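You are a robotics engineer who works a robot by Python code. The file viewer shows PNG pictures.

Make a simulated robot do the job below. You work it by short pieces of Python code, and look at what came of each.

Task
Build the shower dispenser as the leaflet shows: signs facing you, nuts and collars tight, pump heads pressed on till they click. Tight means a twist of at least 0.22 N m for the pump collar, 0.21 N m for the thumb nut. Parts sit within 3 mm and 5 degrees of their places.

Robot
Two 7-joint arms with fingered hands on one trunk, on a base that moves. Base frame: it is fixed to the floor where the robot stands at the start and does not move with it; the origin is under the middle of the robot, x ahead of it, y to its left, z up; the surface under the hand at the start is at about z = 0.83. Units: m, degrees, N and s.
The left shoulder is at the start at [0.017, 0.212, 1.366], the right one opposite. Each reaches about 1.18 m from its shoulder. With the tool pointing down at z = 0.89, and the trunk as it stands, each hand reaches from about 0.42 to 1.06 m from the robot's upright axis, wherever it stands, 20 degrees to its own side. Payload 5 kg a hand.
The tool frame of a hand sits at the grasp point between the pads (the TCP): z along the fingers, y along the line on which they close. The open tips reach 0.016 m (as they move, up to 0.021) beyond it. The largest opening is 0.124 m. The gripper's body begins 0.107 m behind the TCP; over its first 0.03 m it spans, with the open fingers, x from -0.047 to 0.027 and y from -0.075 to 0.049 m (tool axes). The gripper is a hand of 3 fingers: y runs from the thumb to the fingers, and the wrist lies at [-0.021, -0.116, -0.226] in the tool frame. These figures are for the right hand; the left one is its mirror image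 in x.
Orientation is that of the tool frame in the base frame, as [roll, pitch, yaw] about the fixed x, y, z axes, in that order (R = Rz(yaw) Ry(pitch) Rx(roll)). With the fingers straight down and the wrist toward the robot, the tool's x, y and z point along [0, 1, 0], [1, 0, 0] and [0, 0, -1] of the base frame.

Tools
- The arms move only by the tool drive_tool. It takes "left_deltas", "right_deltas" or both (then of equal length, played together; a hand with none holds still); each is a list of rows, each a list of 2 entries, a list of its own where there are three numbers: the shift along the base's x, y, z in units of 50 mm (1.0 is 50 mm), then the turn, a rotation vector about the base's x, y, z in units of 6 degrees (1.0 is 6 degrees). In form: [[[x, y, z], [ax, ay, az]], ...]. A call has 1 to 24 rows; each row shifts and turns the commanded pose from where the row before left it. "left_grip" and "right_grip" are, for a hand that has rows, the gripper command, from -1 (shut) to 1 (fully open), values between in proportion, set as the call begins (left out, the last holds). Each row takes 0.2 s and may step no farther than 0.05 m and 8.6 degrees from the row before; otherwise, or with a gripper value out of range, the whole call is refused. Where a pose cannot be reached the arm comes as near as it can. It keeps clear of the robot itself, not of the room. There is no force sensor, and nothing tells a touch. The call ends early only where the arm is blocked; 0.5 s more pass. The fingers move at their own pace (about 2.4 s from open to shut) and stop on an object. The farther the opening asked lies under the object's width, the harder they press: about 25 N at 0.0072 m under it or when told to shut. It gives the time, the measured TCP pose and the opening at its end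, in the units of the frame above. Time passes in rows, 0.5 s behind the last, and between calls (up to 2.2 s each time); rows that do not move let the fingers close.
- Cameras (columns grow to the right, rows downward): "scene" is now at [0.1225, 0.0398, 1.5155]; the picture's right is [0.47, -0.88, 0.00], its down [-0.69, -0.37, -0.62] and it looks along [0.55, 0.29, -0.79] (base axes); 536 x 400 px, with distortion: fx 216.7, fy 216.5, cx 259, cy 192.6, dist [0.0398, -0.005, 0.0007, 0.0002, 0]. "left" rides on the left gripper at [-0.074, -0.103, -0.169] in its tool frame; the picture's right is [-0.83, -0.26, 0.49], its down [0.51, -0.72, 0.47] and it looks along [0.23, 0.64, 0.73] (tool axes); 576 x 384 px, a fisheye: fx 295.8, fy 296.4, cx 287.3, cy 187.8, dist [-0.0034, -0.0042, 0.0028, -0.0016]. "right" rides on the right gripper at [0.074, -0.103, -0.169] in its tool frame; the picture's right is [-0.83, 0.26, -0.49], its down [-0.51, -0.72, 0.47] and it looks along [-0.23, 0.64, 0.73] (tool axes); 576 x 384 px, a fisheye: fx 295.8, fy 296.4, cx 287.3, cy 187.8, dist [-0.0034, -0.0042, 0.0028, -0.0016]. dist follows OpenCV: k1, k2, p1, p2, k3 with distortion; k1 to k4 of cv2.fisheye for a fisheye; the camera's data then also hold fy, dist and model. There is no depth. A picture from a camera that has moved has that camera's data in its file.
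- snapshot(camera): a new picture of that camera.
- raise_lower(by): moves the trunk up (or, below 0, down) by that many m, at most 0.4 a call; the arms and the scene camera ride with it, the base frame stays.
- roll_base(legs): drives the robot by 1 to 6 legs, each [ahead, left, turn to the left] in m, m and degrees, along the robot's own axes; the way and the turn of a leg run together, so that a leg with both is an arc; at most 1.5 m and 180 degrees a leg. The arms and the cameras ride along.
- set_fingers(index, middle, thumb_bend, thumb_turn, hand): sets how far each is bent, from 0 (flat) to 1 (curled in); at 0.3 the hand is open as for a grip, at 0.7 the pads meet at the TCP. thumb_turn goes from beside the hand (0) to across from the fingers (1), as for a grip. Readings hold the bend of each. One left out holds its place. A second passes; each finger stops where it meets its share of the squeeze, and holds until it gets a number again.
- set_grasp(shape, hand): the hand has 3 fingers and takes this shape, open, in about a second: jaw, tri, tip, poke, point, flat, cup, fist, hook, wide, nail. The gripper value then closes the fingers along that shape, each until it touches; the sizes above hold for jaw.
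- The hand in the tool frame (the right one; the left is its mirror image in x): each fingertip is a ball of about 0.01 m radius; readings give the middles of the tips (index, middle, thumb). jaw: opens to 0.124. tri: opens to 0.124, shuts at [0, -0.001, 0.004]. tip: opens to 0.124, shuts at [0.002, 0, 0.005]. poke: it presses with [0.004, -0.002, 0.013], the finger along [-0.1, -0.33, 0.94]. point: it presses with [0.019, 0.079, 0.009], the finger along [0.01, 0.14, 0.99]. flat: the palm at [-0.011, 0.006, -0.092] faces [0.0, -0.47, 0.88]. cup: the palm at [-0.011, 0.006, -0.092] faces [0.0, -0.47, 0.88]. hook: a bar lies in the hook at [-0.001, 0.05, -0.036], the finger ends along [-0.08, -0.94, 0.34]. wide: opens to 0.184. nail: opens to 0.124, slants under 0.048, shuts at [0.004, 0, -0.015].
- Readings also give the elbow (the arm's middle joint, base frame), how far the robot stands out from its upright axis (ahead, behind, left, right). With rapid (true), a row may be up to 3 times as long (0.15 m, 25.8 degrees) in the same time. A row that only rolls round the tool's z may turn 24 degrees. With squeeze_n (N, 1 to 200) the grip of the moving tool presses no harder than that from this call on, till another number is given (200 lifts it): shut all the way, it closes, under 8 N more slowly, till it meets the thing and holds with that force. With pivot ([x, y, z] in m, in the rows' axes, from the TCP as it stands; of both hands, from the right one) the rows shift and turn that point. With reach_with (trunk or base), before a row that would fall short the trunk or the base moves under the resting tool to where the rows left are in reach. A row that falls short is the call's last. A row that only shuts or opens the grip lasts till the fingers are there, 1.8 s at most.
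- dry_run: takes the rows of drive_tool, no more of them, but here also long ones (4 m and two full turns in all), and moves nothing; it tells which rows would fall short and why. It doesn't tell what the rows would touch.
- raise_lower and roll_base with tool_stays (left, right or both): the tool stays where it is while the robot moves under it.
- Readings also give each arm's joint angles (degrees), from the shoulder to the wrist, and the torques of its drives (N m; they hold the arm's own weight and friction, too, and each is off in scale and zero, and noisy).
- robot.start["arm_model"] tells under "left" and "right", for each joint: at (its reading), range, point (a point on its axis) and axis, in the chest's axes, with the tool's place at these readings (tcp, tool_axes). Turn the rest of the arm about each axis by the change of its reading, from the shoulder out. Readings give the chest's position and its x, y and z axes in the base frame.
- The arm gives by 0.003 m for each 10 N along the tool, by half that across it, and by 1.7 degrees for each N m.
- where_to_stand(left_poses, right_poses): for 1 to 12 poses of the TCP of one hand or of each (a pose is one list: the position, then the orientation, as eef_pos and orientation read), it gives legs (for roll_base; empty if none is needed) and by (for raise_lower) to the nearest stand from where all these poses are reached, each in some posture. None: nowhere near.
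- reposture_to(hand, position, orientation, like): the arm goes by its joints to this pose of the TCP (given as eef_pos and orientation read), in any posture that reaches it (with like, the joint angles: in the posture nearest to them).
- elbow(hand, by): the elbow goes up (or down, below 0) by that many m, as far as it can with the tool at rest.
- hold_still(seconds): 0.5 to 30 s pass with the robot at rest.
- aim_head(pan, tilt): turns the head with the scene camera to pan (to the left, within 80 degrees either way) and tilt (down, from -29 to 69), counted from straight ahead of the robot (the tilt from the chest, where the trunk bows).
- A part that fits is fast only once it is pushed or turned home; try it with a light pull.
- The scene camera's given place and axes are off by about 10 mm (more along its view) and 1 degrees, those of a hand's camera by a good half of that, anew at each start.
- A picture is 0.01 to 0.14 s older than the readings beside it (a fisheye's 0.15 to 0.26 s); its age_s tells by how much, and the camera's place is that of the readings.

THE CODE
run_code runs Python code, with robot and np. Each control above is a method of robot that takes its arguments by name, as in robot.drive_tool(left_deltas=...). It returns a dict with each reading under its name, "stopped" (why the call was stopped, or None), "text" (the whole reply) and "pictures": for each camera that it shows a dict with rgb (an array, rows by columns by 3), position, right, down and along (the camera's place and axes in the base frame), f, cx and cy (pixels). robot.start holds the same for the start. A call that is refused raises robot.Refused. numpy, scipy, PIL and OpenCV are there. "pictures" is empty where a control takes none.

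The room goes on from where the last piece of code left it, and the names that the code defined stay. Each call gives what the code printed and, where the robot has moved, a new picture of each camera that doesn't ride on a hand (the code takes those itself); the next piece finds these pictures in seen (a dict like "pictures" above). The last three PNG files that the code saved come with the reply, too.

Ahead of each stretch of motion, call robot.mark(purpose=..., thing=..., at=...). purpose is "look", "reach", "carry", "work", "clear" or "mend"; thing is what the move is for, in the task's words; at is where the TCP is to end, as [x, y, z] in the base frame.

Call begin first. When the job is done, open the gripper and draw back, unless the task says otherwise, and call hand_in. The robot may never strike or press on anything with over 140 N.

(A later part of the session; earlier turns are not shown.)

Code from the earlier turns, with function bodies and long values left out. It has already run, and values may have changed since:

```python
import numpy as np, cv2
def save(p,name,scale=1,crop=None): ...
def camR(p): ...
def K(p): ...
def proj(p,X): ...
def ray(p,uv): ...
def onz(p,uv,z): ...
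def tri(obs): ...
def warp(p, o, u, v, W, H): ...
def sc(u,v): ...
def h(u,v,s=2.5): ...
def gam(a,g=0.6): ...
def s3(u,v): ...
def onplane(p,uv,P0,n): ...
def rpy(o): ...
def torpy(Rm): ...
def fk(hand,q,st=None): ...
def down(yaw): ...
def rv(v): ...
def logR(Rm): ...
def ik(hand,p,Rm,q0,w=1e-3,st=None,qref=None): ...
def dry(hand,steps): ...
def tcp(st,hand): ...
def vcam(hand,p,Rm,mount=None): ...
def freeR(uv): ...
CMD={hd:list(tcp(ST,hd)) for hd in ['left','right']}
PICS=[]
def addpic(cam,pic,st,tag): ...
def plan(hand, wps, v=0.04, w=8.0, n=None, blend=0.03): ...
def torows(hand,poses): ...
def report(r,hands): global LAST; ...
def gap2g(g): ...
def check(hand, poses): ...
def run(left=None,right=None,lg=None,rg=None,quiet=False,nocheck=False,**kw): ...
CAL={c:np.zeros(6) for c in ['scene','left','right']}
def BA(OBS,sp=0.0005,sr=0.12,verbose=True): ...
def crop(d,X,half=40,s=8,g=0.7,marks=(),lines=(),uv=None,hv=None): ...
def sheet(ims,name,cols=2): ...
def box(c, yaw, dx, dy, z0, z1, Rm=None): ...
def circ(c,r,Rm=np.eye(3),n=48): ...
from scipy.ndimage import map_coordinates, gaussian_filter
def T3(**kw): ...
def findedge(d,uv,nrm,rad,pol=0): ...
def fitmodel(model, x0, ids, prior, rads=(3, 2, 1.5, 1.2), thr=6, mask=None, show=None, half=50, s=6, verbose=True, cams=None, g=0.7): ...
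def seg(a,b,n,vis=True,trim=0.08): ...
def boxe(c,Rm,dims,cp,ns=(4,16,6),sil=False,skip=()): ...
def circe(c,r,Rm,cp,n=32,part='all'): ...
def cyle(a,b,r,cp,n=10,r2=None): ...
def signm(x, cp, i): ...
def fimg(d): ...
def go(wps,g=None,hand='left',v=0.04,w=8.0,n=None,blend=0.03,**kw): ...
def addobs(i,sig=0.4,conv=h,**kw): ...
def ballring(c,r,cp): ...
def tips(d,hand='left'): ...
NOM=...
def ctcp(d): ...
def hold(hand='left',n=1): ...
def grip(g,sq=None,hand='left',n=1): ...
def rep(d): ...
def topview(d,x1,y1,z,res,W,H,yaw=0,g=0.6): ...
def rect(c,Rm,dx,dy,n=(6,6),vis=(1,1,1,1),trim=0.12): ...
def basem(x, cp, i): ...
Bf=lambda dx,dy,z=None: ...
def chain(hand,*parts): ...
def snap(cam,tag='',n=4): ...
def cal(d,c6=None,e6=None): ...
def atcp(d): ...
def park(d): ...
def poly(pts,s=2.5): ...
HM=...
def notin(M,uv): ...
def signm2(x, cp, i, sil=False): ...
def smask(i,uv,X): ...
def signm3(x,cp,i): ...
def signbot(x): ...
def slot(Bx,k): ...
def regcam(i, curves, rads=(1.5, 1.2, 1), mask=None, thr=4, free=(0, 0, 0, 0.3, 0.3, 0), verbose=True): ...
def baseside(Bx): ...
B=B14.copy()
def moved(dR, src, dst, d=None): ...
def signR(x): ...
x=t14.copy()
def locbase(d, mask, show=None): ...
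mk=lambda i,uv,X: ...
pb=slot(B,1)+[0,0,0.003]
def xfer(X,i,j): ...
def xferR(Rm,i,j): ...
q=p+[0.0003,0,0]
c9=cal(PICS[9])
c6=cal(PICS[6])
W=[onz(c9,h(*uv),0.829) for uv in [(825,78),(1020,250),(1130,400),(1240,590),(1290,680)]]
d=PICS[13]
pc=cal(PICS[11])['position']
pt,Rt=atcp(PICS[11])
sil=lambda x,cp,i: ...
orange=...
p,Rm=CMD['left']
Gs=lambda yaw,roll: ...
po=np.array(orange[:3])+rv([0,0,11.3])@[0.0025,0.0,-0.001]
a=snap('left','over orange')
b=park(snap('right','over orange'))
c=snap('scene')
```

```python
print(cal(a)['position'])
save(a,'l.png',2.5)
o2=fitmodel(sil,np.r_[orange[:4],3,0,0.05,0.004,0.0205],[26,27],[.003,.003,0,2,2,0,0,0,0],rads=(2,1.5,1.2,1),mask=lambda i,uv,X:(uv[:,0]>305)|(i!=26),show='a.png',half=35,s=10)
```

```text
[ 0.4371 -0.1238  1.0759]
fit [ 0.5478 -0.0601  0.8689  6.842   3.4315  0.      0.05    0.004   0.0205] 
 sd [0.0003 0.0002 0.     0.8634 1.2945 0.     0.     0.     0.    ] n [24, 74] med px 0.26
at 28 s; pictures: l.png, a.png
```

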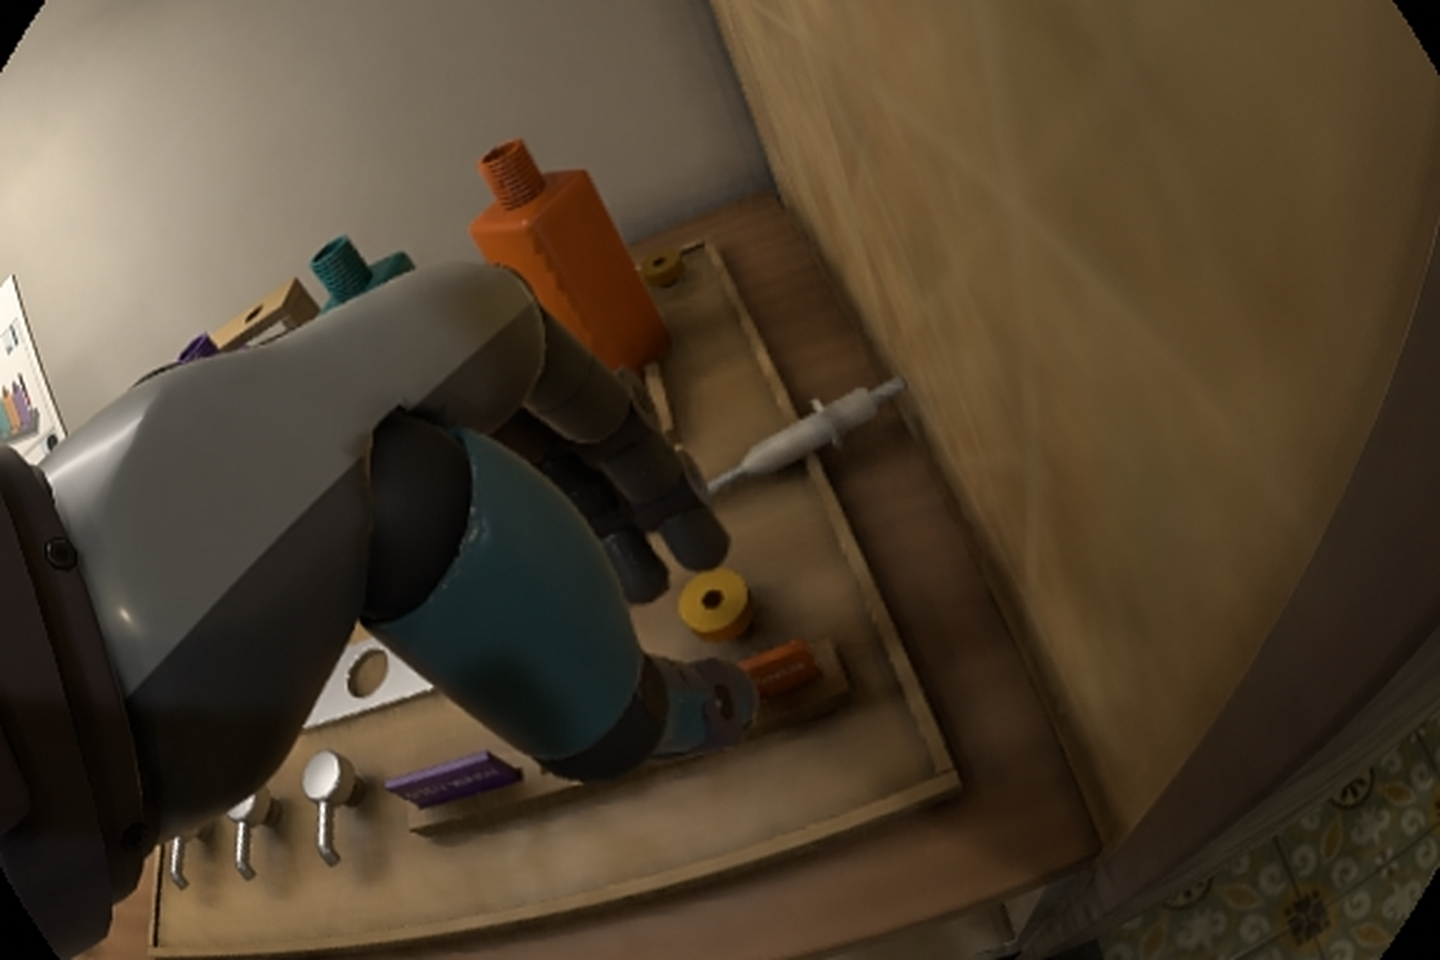

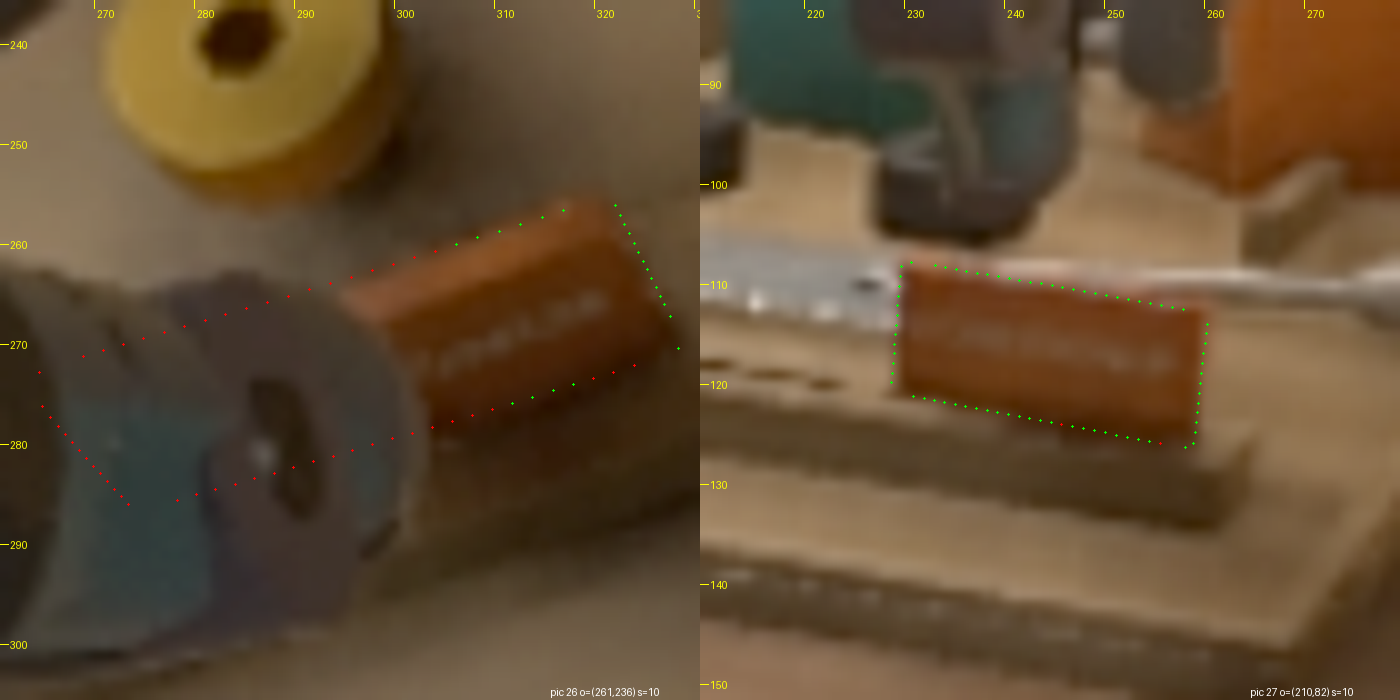

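```python
addobs(26,nut=(712,598),h3=(368,673),head3=(322,772),nut2=(662,262),orange=(502,150),teal=(329,250),lTR=(13,274),r3=(254,313))
addobs(9,nut2=(728,160))
po=np.array([0.5472,-0.060,0.8693])+rv([0,0,11.3])@[0.0025,0.0,-0.0005]
go([(po,None)],v=0.015,g=0.02,blend=0.005)
grip(0,15)
a=snap('left','orange gripped'); pg=a['id']
robot.mark(purpose='carry',thing='orange sign',at=(slot(B,0)+[0.003,0,0.019]).tolist())
p=CMD['left'][0]
hv=slot(B,0)+[0.003,0,0.032+0.010]
ps=chain('left',([(p+[0,0,0.02],None)],dict(v=0.01,blend=0.001)),([(p+[-0.008,0.03,0.055],None),([0.46,0.22,0.92],Gs(4,-12)),([0.405,0.36,0.92],Gs(B[3],-12)),([0.407,0.45,0.92],None),(hv+[-0.005,-0.012,0.015],None),(hv,None)],dict(v=0.045)))
run(ps)
a=snap('left','orange hover'); b=park(snap('right','orange hover'))
save(a,'l.png',2.5); sheet([crop(PICS[pg],po,40,10,g=0.55),crop(a,hv,40,10,g=0.55),crop(b,hv,25,16,g=0.55)],'a.png')
```

```text
left t 28.6 pos [ 0.5498 -0.0602  0.8691] err mm [ 0.1 -0.7  0.3] ori [174.7, 12.0, 101.1] err [ 0.06 -0.29 -0.14] gap 0.0211 elbow [0.1395, 0.2927, 0.9072]
left t 30.0 pos [ 0.5496 -0.0603  0.8696] err mm [-0.1 -0.8  0.8] ori [174.8, 12.0, 101.1] err [ 0.04 -0.19 -0.16] gap 0.0001 elbow [0.1401, 0.2957, 0.9101]
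tips [[-0.008, 0.0086, 0.0048], [0.0162, 0.0085, 0.0052], [-0.0004, -0.0116, 0.0023]] bend [0.7, 0.7, 0.69, 1.0]
pic 29 left orange gripped
left t 34.4 pos [0.4293 0.524  0.9   ] err mm [-1.4  1.2  2.6] ori [174.9, 12.1, 87.9] err [-0.1  -0.09 -0.1 ] gap 0.0002 elbow [-0.1226, 0.6485, 1.2356]
pic 30 left orange hover
pic 31 right orange hover
at 34 s; pictures: scene, l.png, a.png
```

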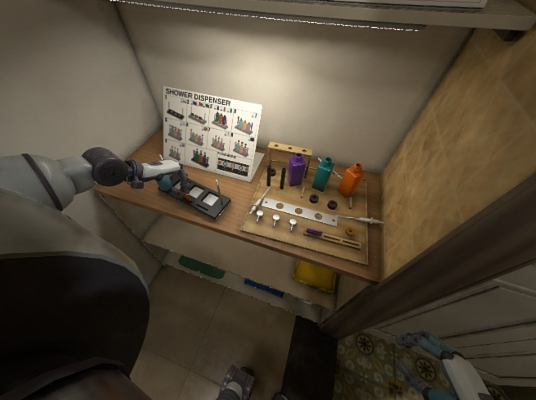

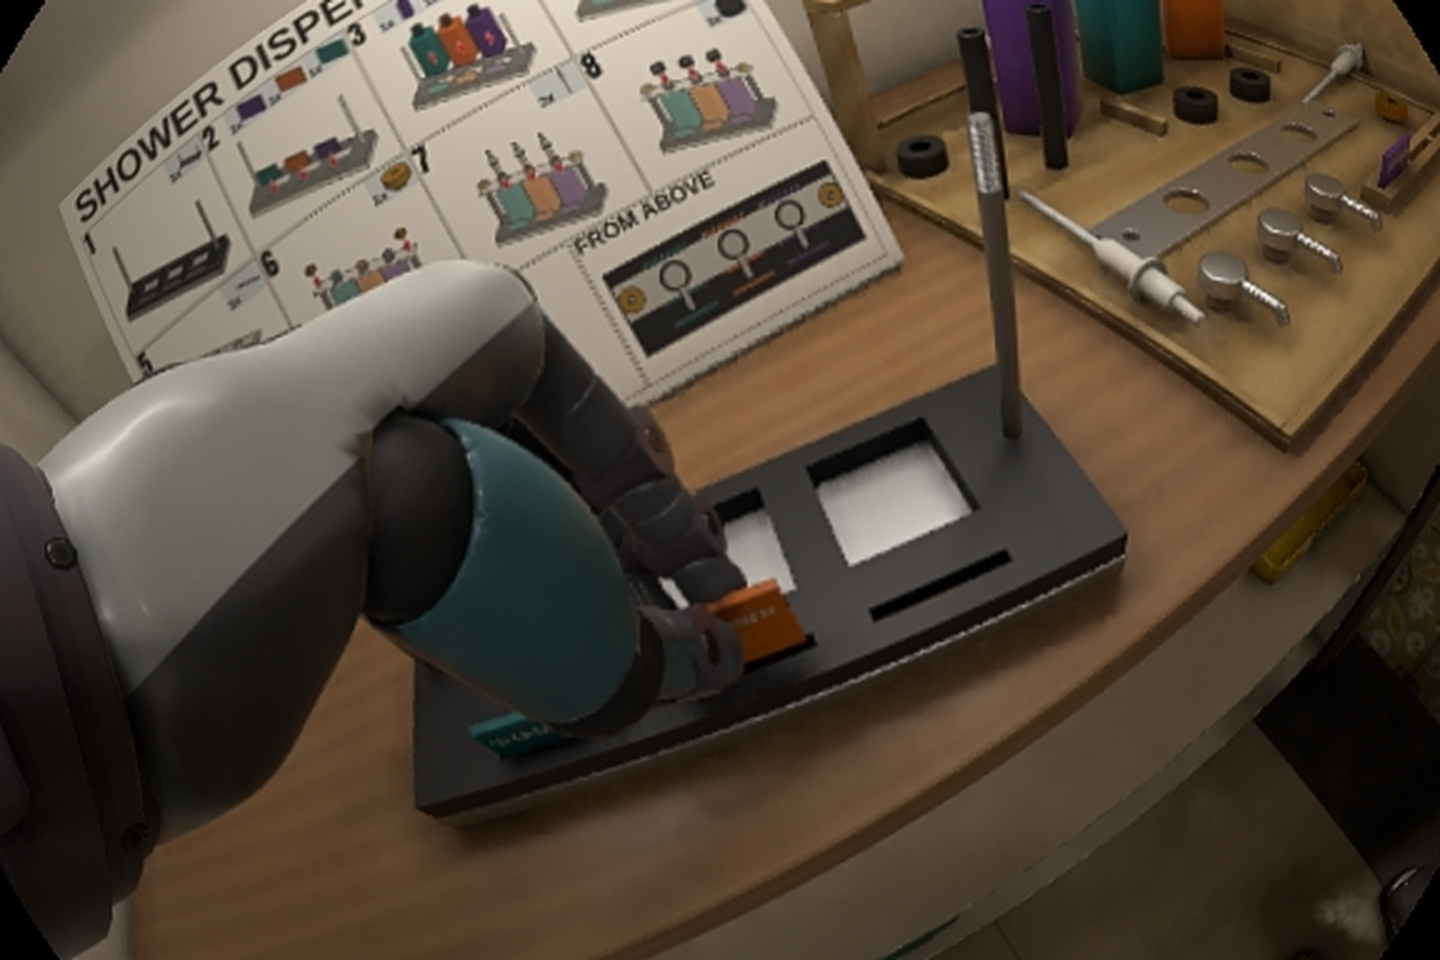

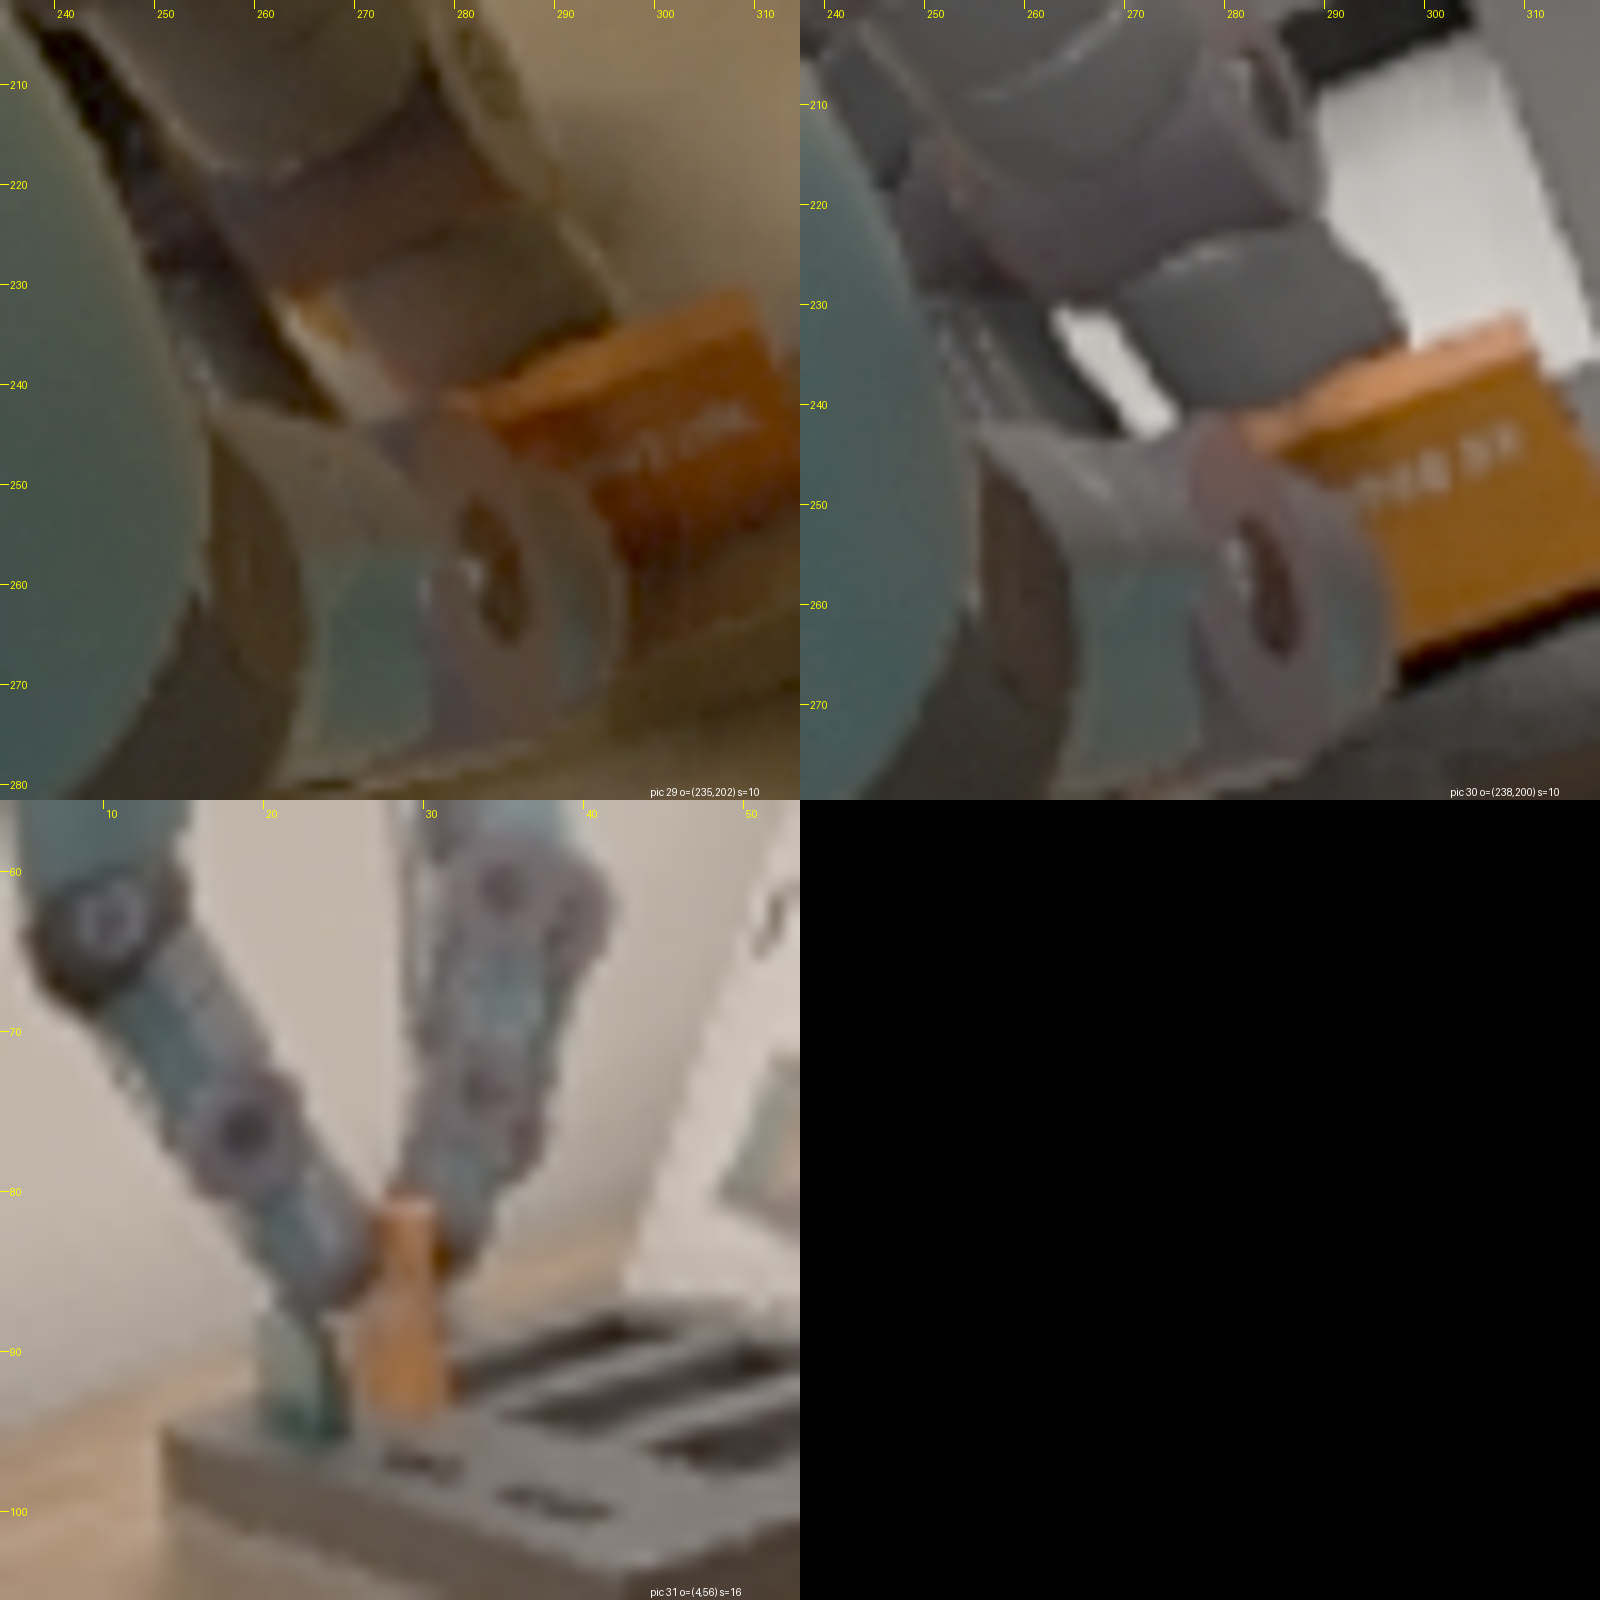

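```python
a2=snap('left','orange hover again'); b2=park(snap('right','orange hover again'))
print(a['age_s'],a2['age_s'],a['position'],a2['position'])
OM=poly([(690,600),(780,570),(815,640),(740,670)])
TM=poly([(460,720),(530,700),(590,740),(490,770)])
mk=lambda i,uv,X:notin(HM,uv)&notin(OM,uv)&notin(TM,uv)
locbase(a,mk); locbase(a2,mk)
print(cal(a)['position'],cal(a2)['position']); rep(a); rep(a2)
r=robot.dry_run(left_deltas=[[[0,0,0],[0,0,0]]]); print(r['text'])
```

```text
pic 32 left orange hover again
pic 33 right orange hover again
0.172 0.172 [0.3108 0.4872 1.0702] [0.3108 0.4872 1.0702]
reg 30 [-0.0014  0.0022  0.0004  0.2004  0.3285  0.3223] n 127 med 0.08799933171989337
reg 32 [-0.0014  0.002   0.0004  0.1909  0.3012  0.3258] n 127 med 0.08961793509847427
[0.3019 0.4894 1.0716] [0.3019 0.4893 1.0716]
cam-tcp [0.4297 0.5221 0.899 ] -cmd mm [-1.  -0.8  1.6] [-0.04 -0.07 -0.09]
cam-tcp [0.4297 0.5221 0.899 ] -cmd mm [-1.  -0.8  1.6] [-0.04 -0.07 -0.09]
every row is in reach
left fingertips at the last pose, as now bent (base frame): [[0.439, 0.513, 0.896], [0.441, 0.536, 0.891], [0.42, 0.522, 0.894]]
at 34 s; pictures: scene
```

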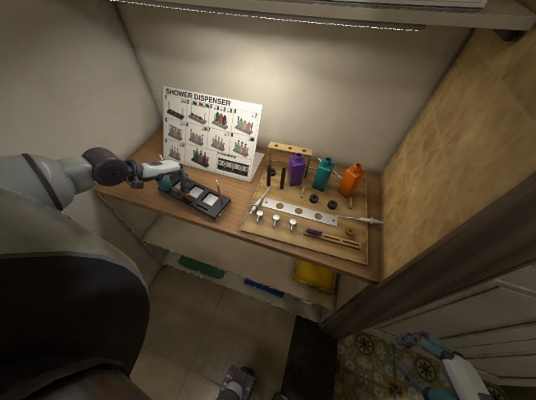

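```python
r=robot.hold_still(seconds=0.5); report(r,['left'])
a=snap('left','orange hover settled'); b=park(snap('right','orange hover settled'))
locbase(a,mk); print(cal(a)['position']); rep(a)
```

```text
left t 34.9 pos [0.4293 0.5238 0.8999] err mm [-1.4  1.   2.5] ori [174.9, 12.0, 88.0] err [-0.  -0.1 -0. ] gap 0.0002 elbow [-0.1209, 0.6504, 1.234]
pic 34 left orange hover settled
pic 35 right orange hover settled
reg 34 [-0.0016  0.0017  0.0003  0.2689  0.1974  0.3882] n 127 med 0.0711274009617029
[0.3017 0.4883 1.0714]
cam-tcp [0.4297 0.5219 0.899 ] -cmd mm [-1.  -0.9  1.6] [ 0.02 -0.08 -0.02]
at 35 s; pictures: scene
```

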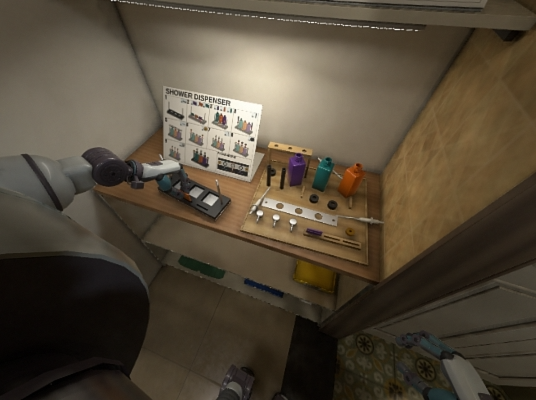

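```python
regcam(b['id'],baseside(B))
def smask(i,uv,X):
    if PICS[i]['cam']=='left': return (uv[:,0]>299)|((uv[:,0]>290)&(uv[:,1]<242))
    return np.ones(len(uv),bool)
zt=xfer([0.5472,-0.060,0.8693],pg,a['id']); print(zt)
xo=fitmodel(signm3,np.r_[zt,B[3],1,0,0.05,0.004,0.032],[a['id']],[.003,.003,0,3,3,0.7,0,0,0],rads=(2.5,1.5,1.2,1),mask=smask,show=True,half=40,s=10); i1=fitmodel.ims
print(signbot(xo)-slot(B,0))
xo2=fitmodel(signm3,xo,[a['id'],b['id']],[.003,.003,0.001,3,3,0.7,0,0,0],rads=(1.2,1),mask=smask,show=True,half=20,s=20)
print(signbot(xo2)-slot(B,0))
sheet(i1+fitmodel.ims[1:],'a.png')
```

```text
reg 35 [ 0.      0.      0.     -0.0868 -0.0956  0.    ] n 74 med 0.18351269843953624
[0.4263 0.5256 0.8992]
fit [ 0.4257  0.524   0.8992 -3.5941  2.1535 -0.0512  0.05    0.004   0.032 ] 
 sd [0.0003 0.0002 0.     1.2905 0.3403 0.4604 0.     0.     0.    ] n [37] med px 0.12
[-0.0033  0.0012  0.0118]
fit [ 0.4264  0.5241  0.8976 -2.4782  2.515  -0.1713  0.05    0.004   0.032 ] 
 sd [0.0005 0.0002 0.0005 0.9007 0.3923 0.452  0.     0.     0.    ] n [37, 29] med px 0.15
[-0.0027  0.0013  0.0102]
at 35 s; pictures: a.png
```

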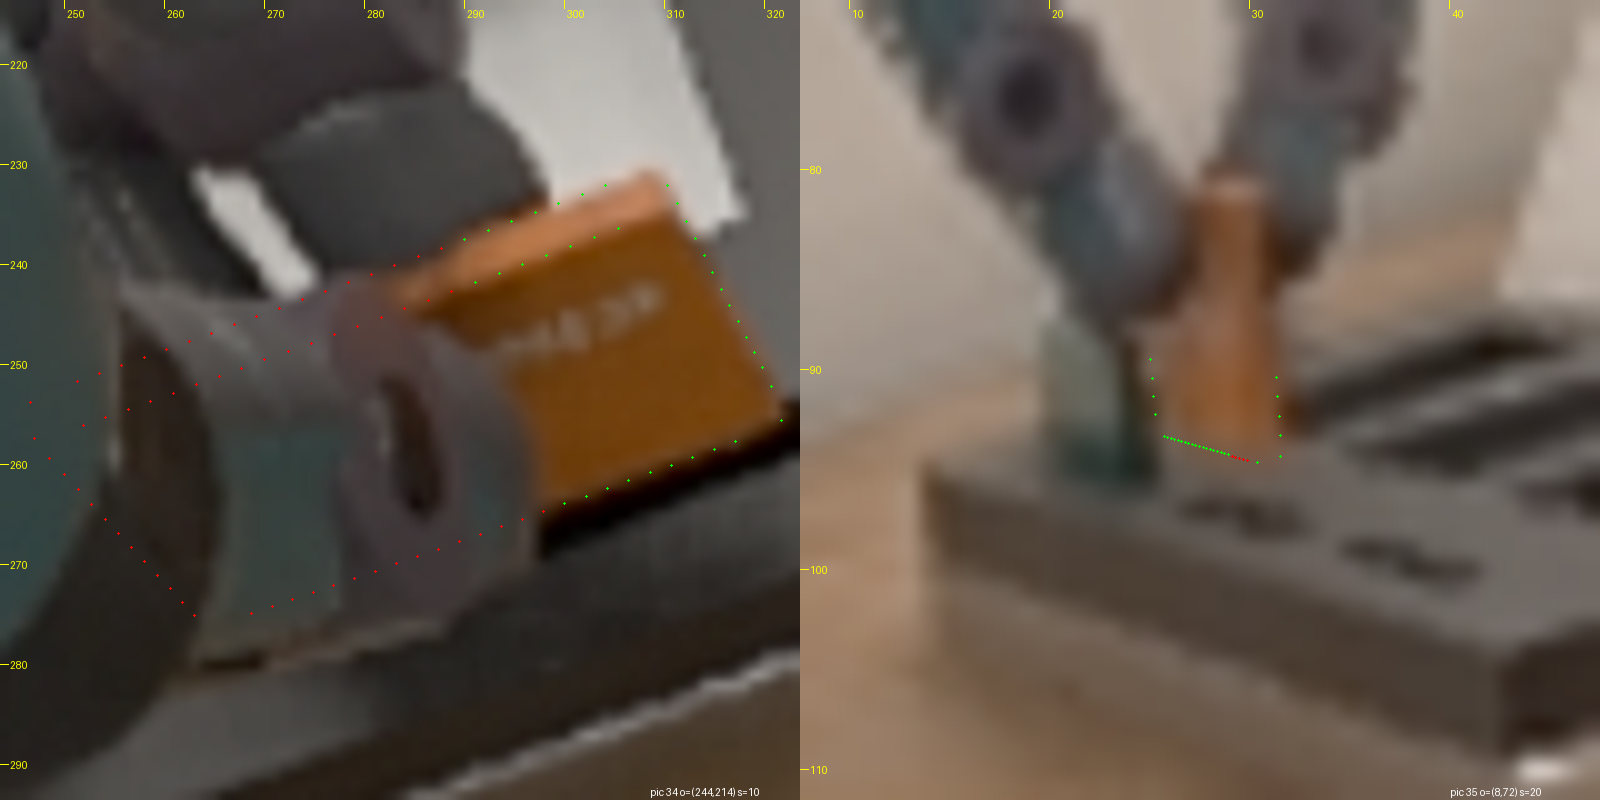

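```python
def moved(dR,src,dst,d):
    p,Rm=CMD['left']; t,M=NOM['left']; c=cal(d); 
    pa=c['position']-camR(c)@(CAL['left'][:3])-camR(c)@M.T@t   # TCP in the registered frame of picture d
    return p+(np.array(dst)+dR@(pa-np.array(src))-pa), dR@Rm
def fine(tgt,v=0.006,w=2,settle=1,**kw):
    ps=plan('left',[tgt],v=v,w=w,blend=0.0005); return run(ps+[ps[-1]]*settle,**kw)
x=xo.copy(); x[:3]=(xo[:3]+xo2[:3])/2; x[3]=-2.9; x[4]=2.3; x[5]=0; ref=a['id']
dR=rv([0,0,B[3]])@signR(x).T
fine(moved(dR,signbot(x),slot(B,0)+[0,0,0.0025],a))
a=snap('left','orange at slot'); b=park(snap('right','orange at slot'))
locbase(a,mk)
print(xfer(signbot(x),ref,a['id'])-slot(B,0))
pb=slot(B,0)
sheet([crop(a,pb+[0,-0.012,0.005],30,13,g=0.4,lines=[l[0] for l in rect(pb,rv([0,0,B[3]]),B[11],B[10],trim=0)]),crop(b,pb,20,20)],'a.png')
```

```text
left t 35.6 pos [0.4321 0.5212 0.8897] err mm [-0.2 -0.4  0.7] ori [172.9, 12.0, 88.5] err [ 0.03  0.25 -0.01] gap 0.0002 elbow [-0.1278, 0.6491, 1.2231]
pic 36 left orange at slot
pic 37 right orange at slot
reg 36 [-0.0026  0.0025  0.0016  0.2574  0.2545  0.3675] n 119 med 0.06534439715677434
[-0.     -0.0003  0.0025]
at 36 s; pictures: scene, a.png
```

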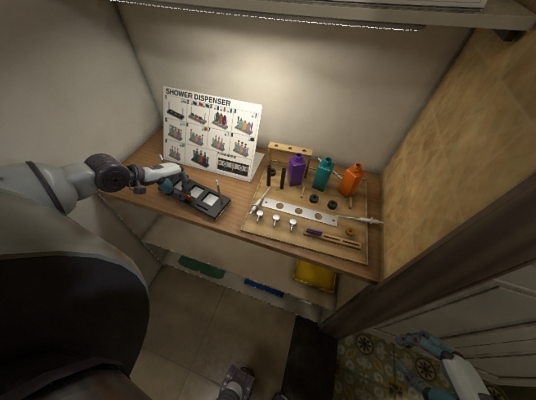

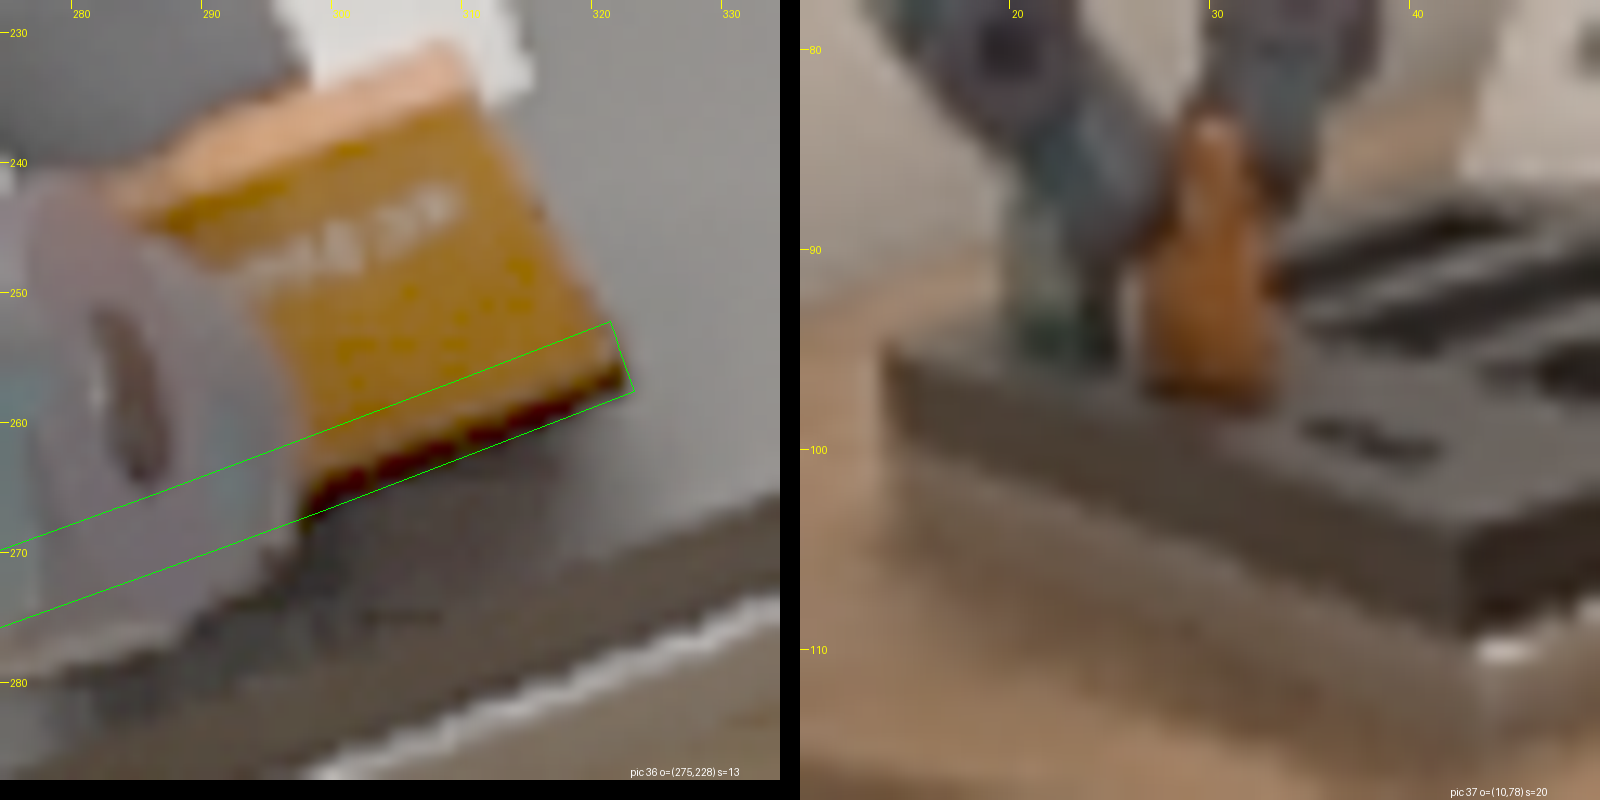

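```python
p,Rm=CMD['left']; q=p+[0,0.0002,0]
run([(q+[0,0,-z],Rm) for z in (0.002,0.004,0.006,0.006)])
a=snap('left','orange in'); b=park(snap('right','orange in'))
locbase(a,mk)
print(xfer(signbot(x),ref,a['id'])-slot(B,0))
sheet([crop(a,pb+[0,-0.012,0.005],30,13,g=0.4),crop(b,pb,20,20)],'a.png')
```

```text
left t 36.5 pos [0.4328 0.5227 0.8893] err mm [0.5 0.9 6.3] ori [172.8, 12.0, 88.5] err [0.03 0.15 0.01] gap 0.0005 elbow [-0.1265, 0.6454, 1.2237]
pic 38 left orange in
pic 39 right orange in
reg 38 [-0.0023  0.0008  0.0004  0.268   0.2346  0.4104] n 120 med 0.0796059514292722
[ 0.0007 -0.0007  0.0005]
at 37 s; pictures: scene, a.png
```

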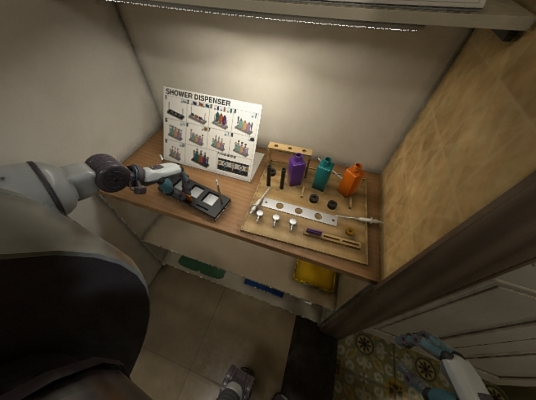

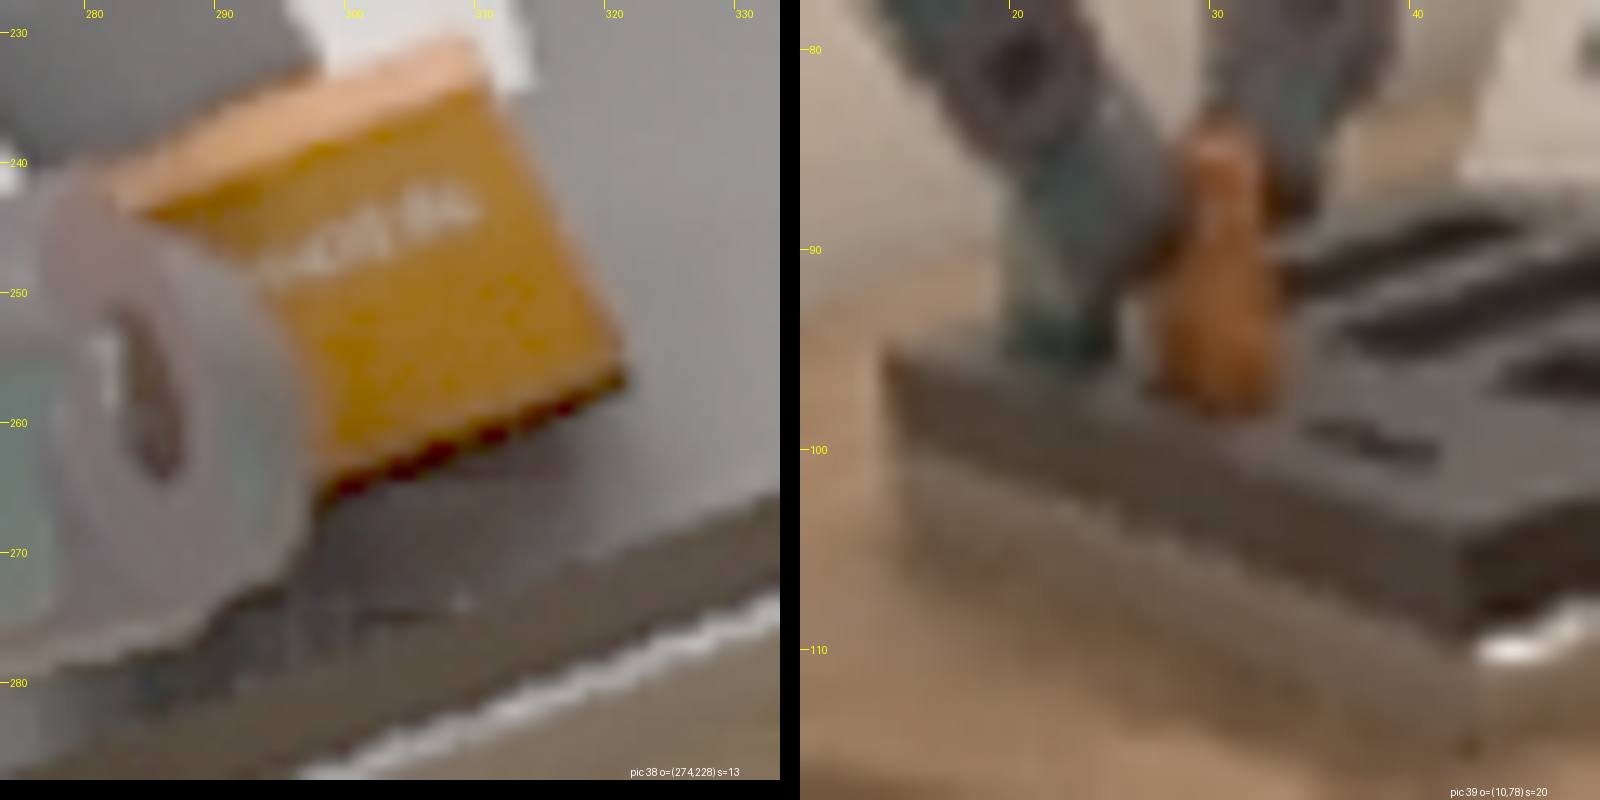

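```python
x1=fitmodel(signm3,np.r_[slot(B,0)+[0.001,0,0.032],B[3],1,0,0.05,0.004,0.032],[38],[.002,.002,0,3,3,0.3,0,0.0005,0],rads=(1.5,1.2,1),mask=smask,show='a.png',half=40,s=14,g=0.4)
print(signbot(x1)-slot(B,0))
for i in (36,38):
    c=cal(PICS[i]); xs=np.arange(-0.005,0.0021,0.0005); 
    for y0 in (-0.02,-0.008):
      out=[]
      for dx in xs:
        X=np.array([slot(B,0)+rv([0,0,B[3]])@[dx,dy,0] for dy in np.linspace(y0-0.003,y0+0.003,8)]); uv=proj(c,X)
        out.append([map_coordinates(PICS[i]['rgb'][...,k].astype(float),[uv[:,1],uv[:,0]],order=1).mean() for k in (0,2)])
      print(i,y0,np.round(out).astype(int).T.tolist())
```

```text
fit [ 0.4298  0.5221  0.8874 -2.6135  1.5414  0.0111  0.05    0.0039  0.032 ] 
 sd [0.0003 0.0001 0.     1.1798 0.3667 0.281  0.     0.0002 0.    ] n [36] med px 0.09
[ 0.0012 -0.0007  0.    ]
36 -0.02 [[18, 17, 16, 14, 11, 9, 8, 11, 19, 31, 42, 51, 57, 61, 63], [14, 13, 12, 10, 7, 4, 1, 0, 0, 2, 4, 5, 4, 3, 2]]
36 -0.008 [[9, 9, 9, 8, 6, 5, 5, 7, 13, 22, 32, 40, 46, 49, 51], [6, 6, 6, 5, 4, 1, 0, 0, 0, 1, 3, 5, 5, 4, 4]]
38 -0.02 [[18, 18, 17, 16, 13, 12, 13, 21, 34, 47, 57, 63, 66, 69, 70], [13, 12, 12, 10, 6, 2, 0, 1, 2, 5, 6, 5, 4, 2, 2]]
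38 -0.008 [[11, 11, 10, 9, 8, 7, 9, 14, 24, 34, 42, 47, 50, 51, 53], [8, 8, 7, 6, 3, 1, 0, 1, 2, 5, 6, 6, 5, 4, 4]]
at 37 s; pictures: a.png
```

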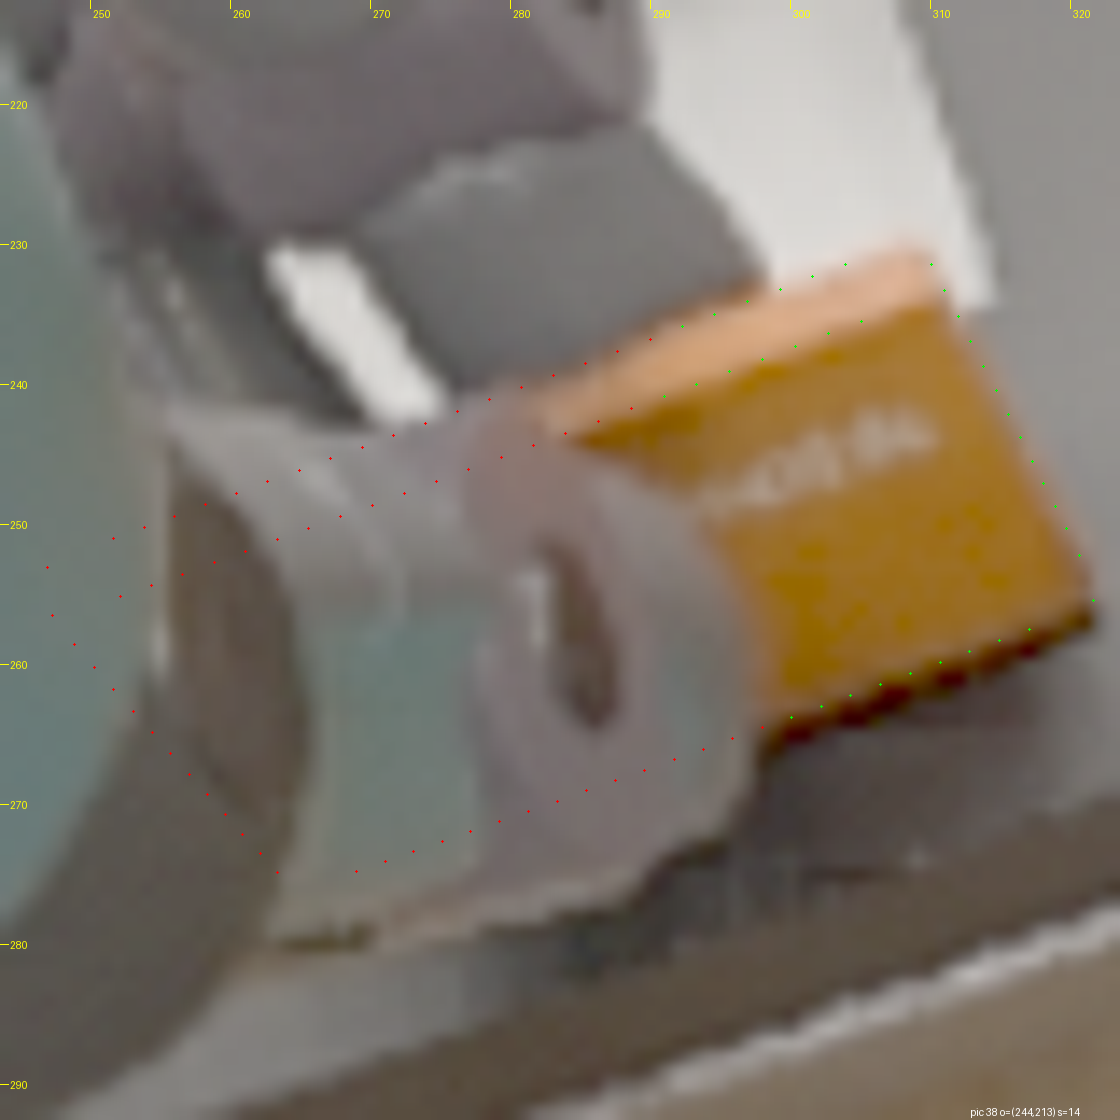

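```python
robot.mark(purpose='mend',thing='orange sign',at=[0.431,0.522,0.877])
p,Rm=CMD['left']; q=p+[-0.0009,0.0005,0]; q[2]=0.8885; R2=rv([0,0,0.4])@Rm
ps=[(np.r_[p[:2],0.889],Rm),(q,R2),(q+[0,0,-0.0015],R2)]+[(q+[0.0004*np.cos(t),0.0004*np.sin(t),-0.002],R2) for t in np.radians([180,90,0,-90])]+[(q+[0,0,-0.004],R2)]*2
run(ps)
a=snap('left','orange in 2'); b=park(snap('right','orange in 2'))
locbase(a,mk)
print(xfer(signbot(x),ref,a['id'])-slot(B,0))
sheet([crop(a,pb+[0,-0.012,0.005],30,13,g=0.4),crop(b,pb,20,20)],'a.png')
```

```text
left t 38.5 pos [0.4326 0.5231 0.8894] err mm [1.2 0.8 4.9] ori [172.8, 12.0, 88.7] err [ 0.03  0.15 -0.19] gap 0.0005 elbow [-0.127, 0.6435, 1.2217]
pic 40 left orange in 2
pic 41 right orange in 2
reg 40 [-0.0018  0.0016  0.0002  0.2425  0.1888  0.309 ] n 118 med 0.06758563244234816
[ 0.0007 -0.0002  0.0007]
at 39 s; pictures: scene, a.png
```

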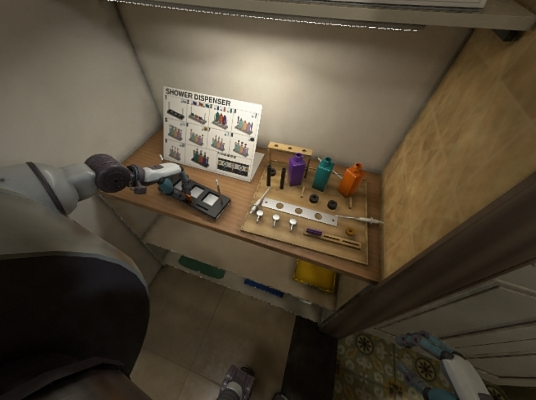

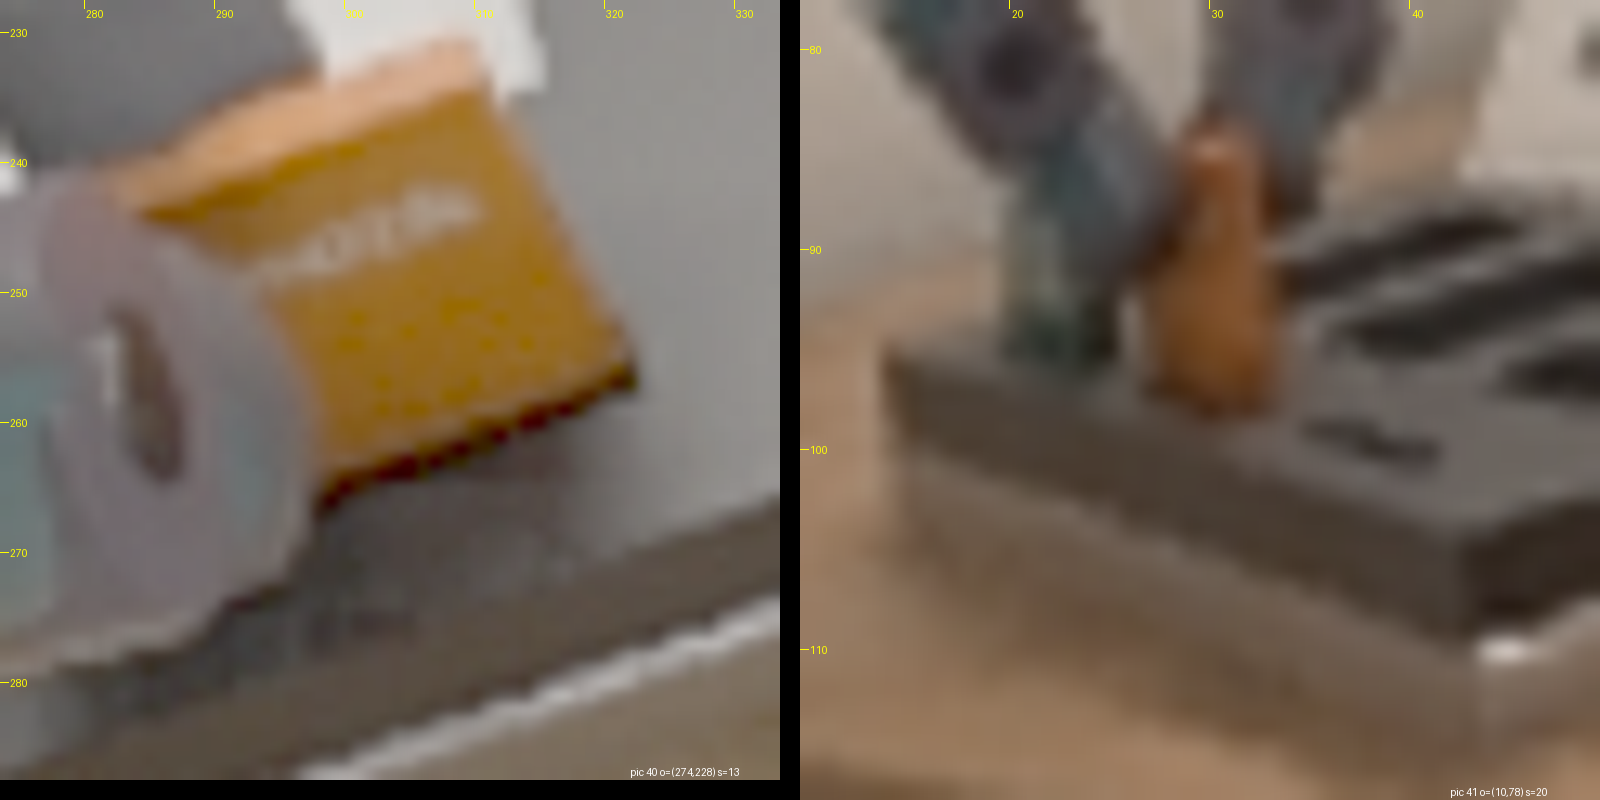

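```python
def foot(i,k,lean=1):
    x1=fitmodel(signm3,np.r_[slot(B,k)+[0.001,0,0.032],B[3],lean,0,0.05,0.004,0.032],[i],[.002,.002,0,3,3,0.3,0,0.0005,0],rads=(1.5,1.2,1),mask=smask,verbose=False)
    print('foot if on surface',signbot(x1)-slot(B,k),x1[3:6])
foot(40,0)
p,Rm=CMD['left']; q=p+[-0.0005,0,0]; q[2]=0.8885
run([(np.r_[p[:2],0.889],Rm),(q+[0,0,0.0005],Rm),(q,Rm),(q,Rm)])
a=snap('left','orange lifted'); b=park(snap('right','orange lifted'))
locbase(a,mk)
print(xfer(signbot(x),ref,a['id'])-slot(B,0)); foot(a['id'],0)
sheet([crop(a,pb+[0,-0.012,0.005],30,13,g=0.4),crop(b,pb,20,20)],'a.png')
```

```text
foot if on surface [ 0.0013 -0.0002  0.    ] [-2.1662  1.4978 -0.0274]
left t 39.5 pos [0.4317 0.522  0.8893] err mm [ 0.8 -0.3  0.8] ori [172.9, 12.0, 88.8] err [ 0.03  0.25 -0.11] gap 0.0005 elbow [-0.1341, 0.6446, 1.218]
pic 42 left orange lifted
pic 43 right orange lifted
reg 42 [-0.0015  0.0017  0.0012  0.2624  0.1533  0.3845] n 119 med 0.06282015288929683
[ 0.0004 -0.0002  0.0016]
foot if on surface [ 0.0018 -0.0002  0.    ] [-1.7646  0.6358 -0.078 ]
at 39 s; pictures: scene, a.png
```

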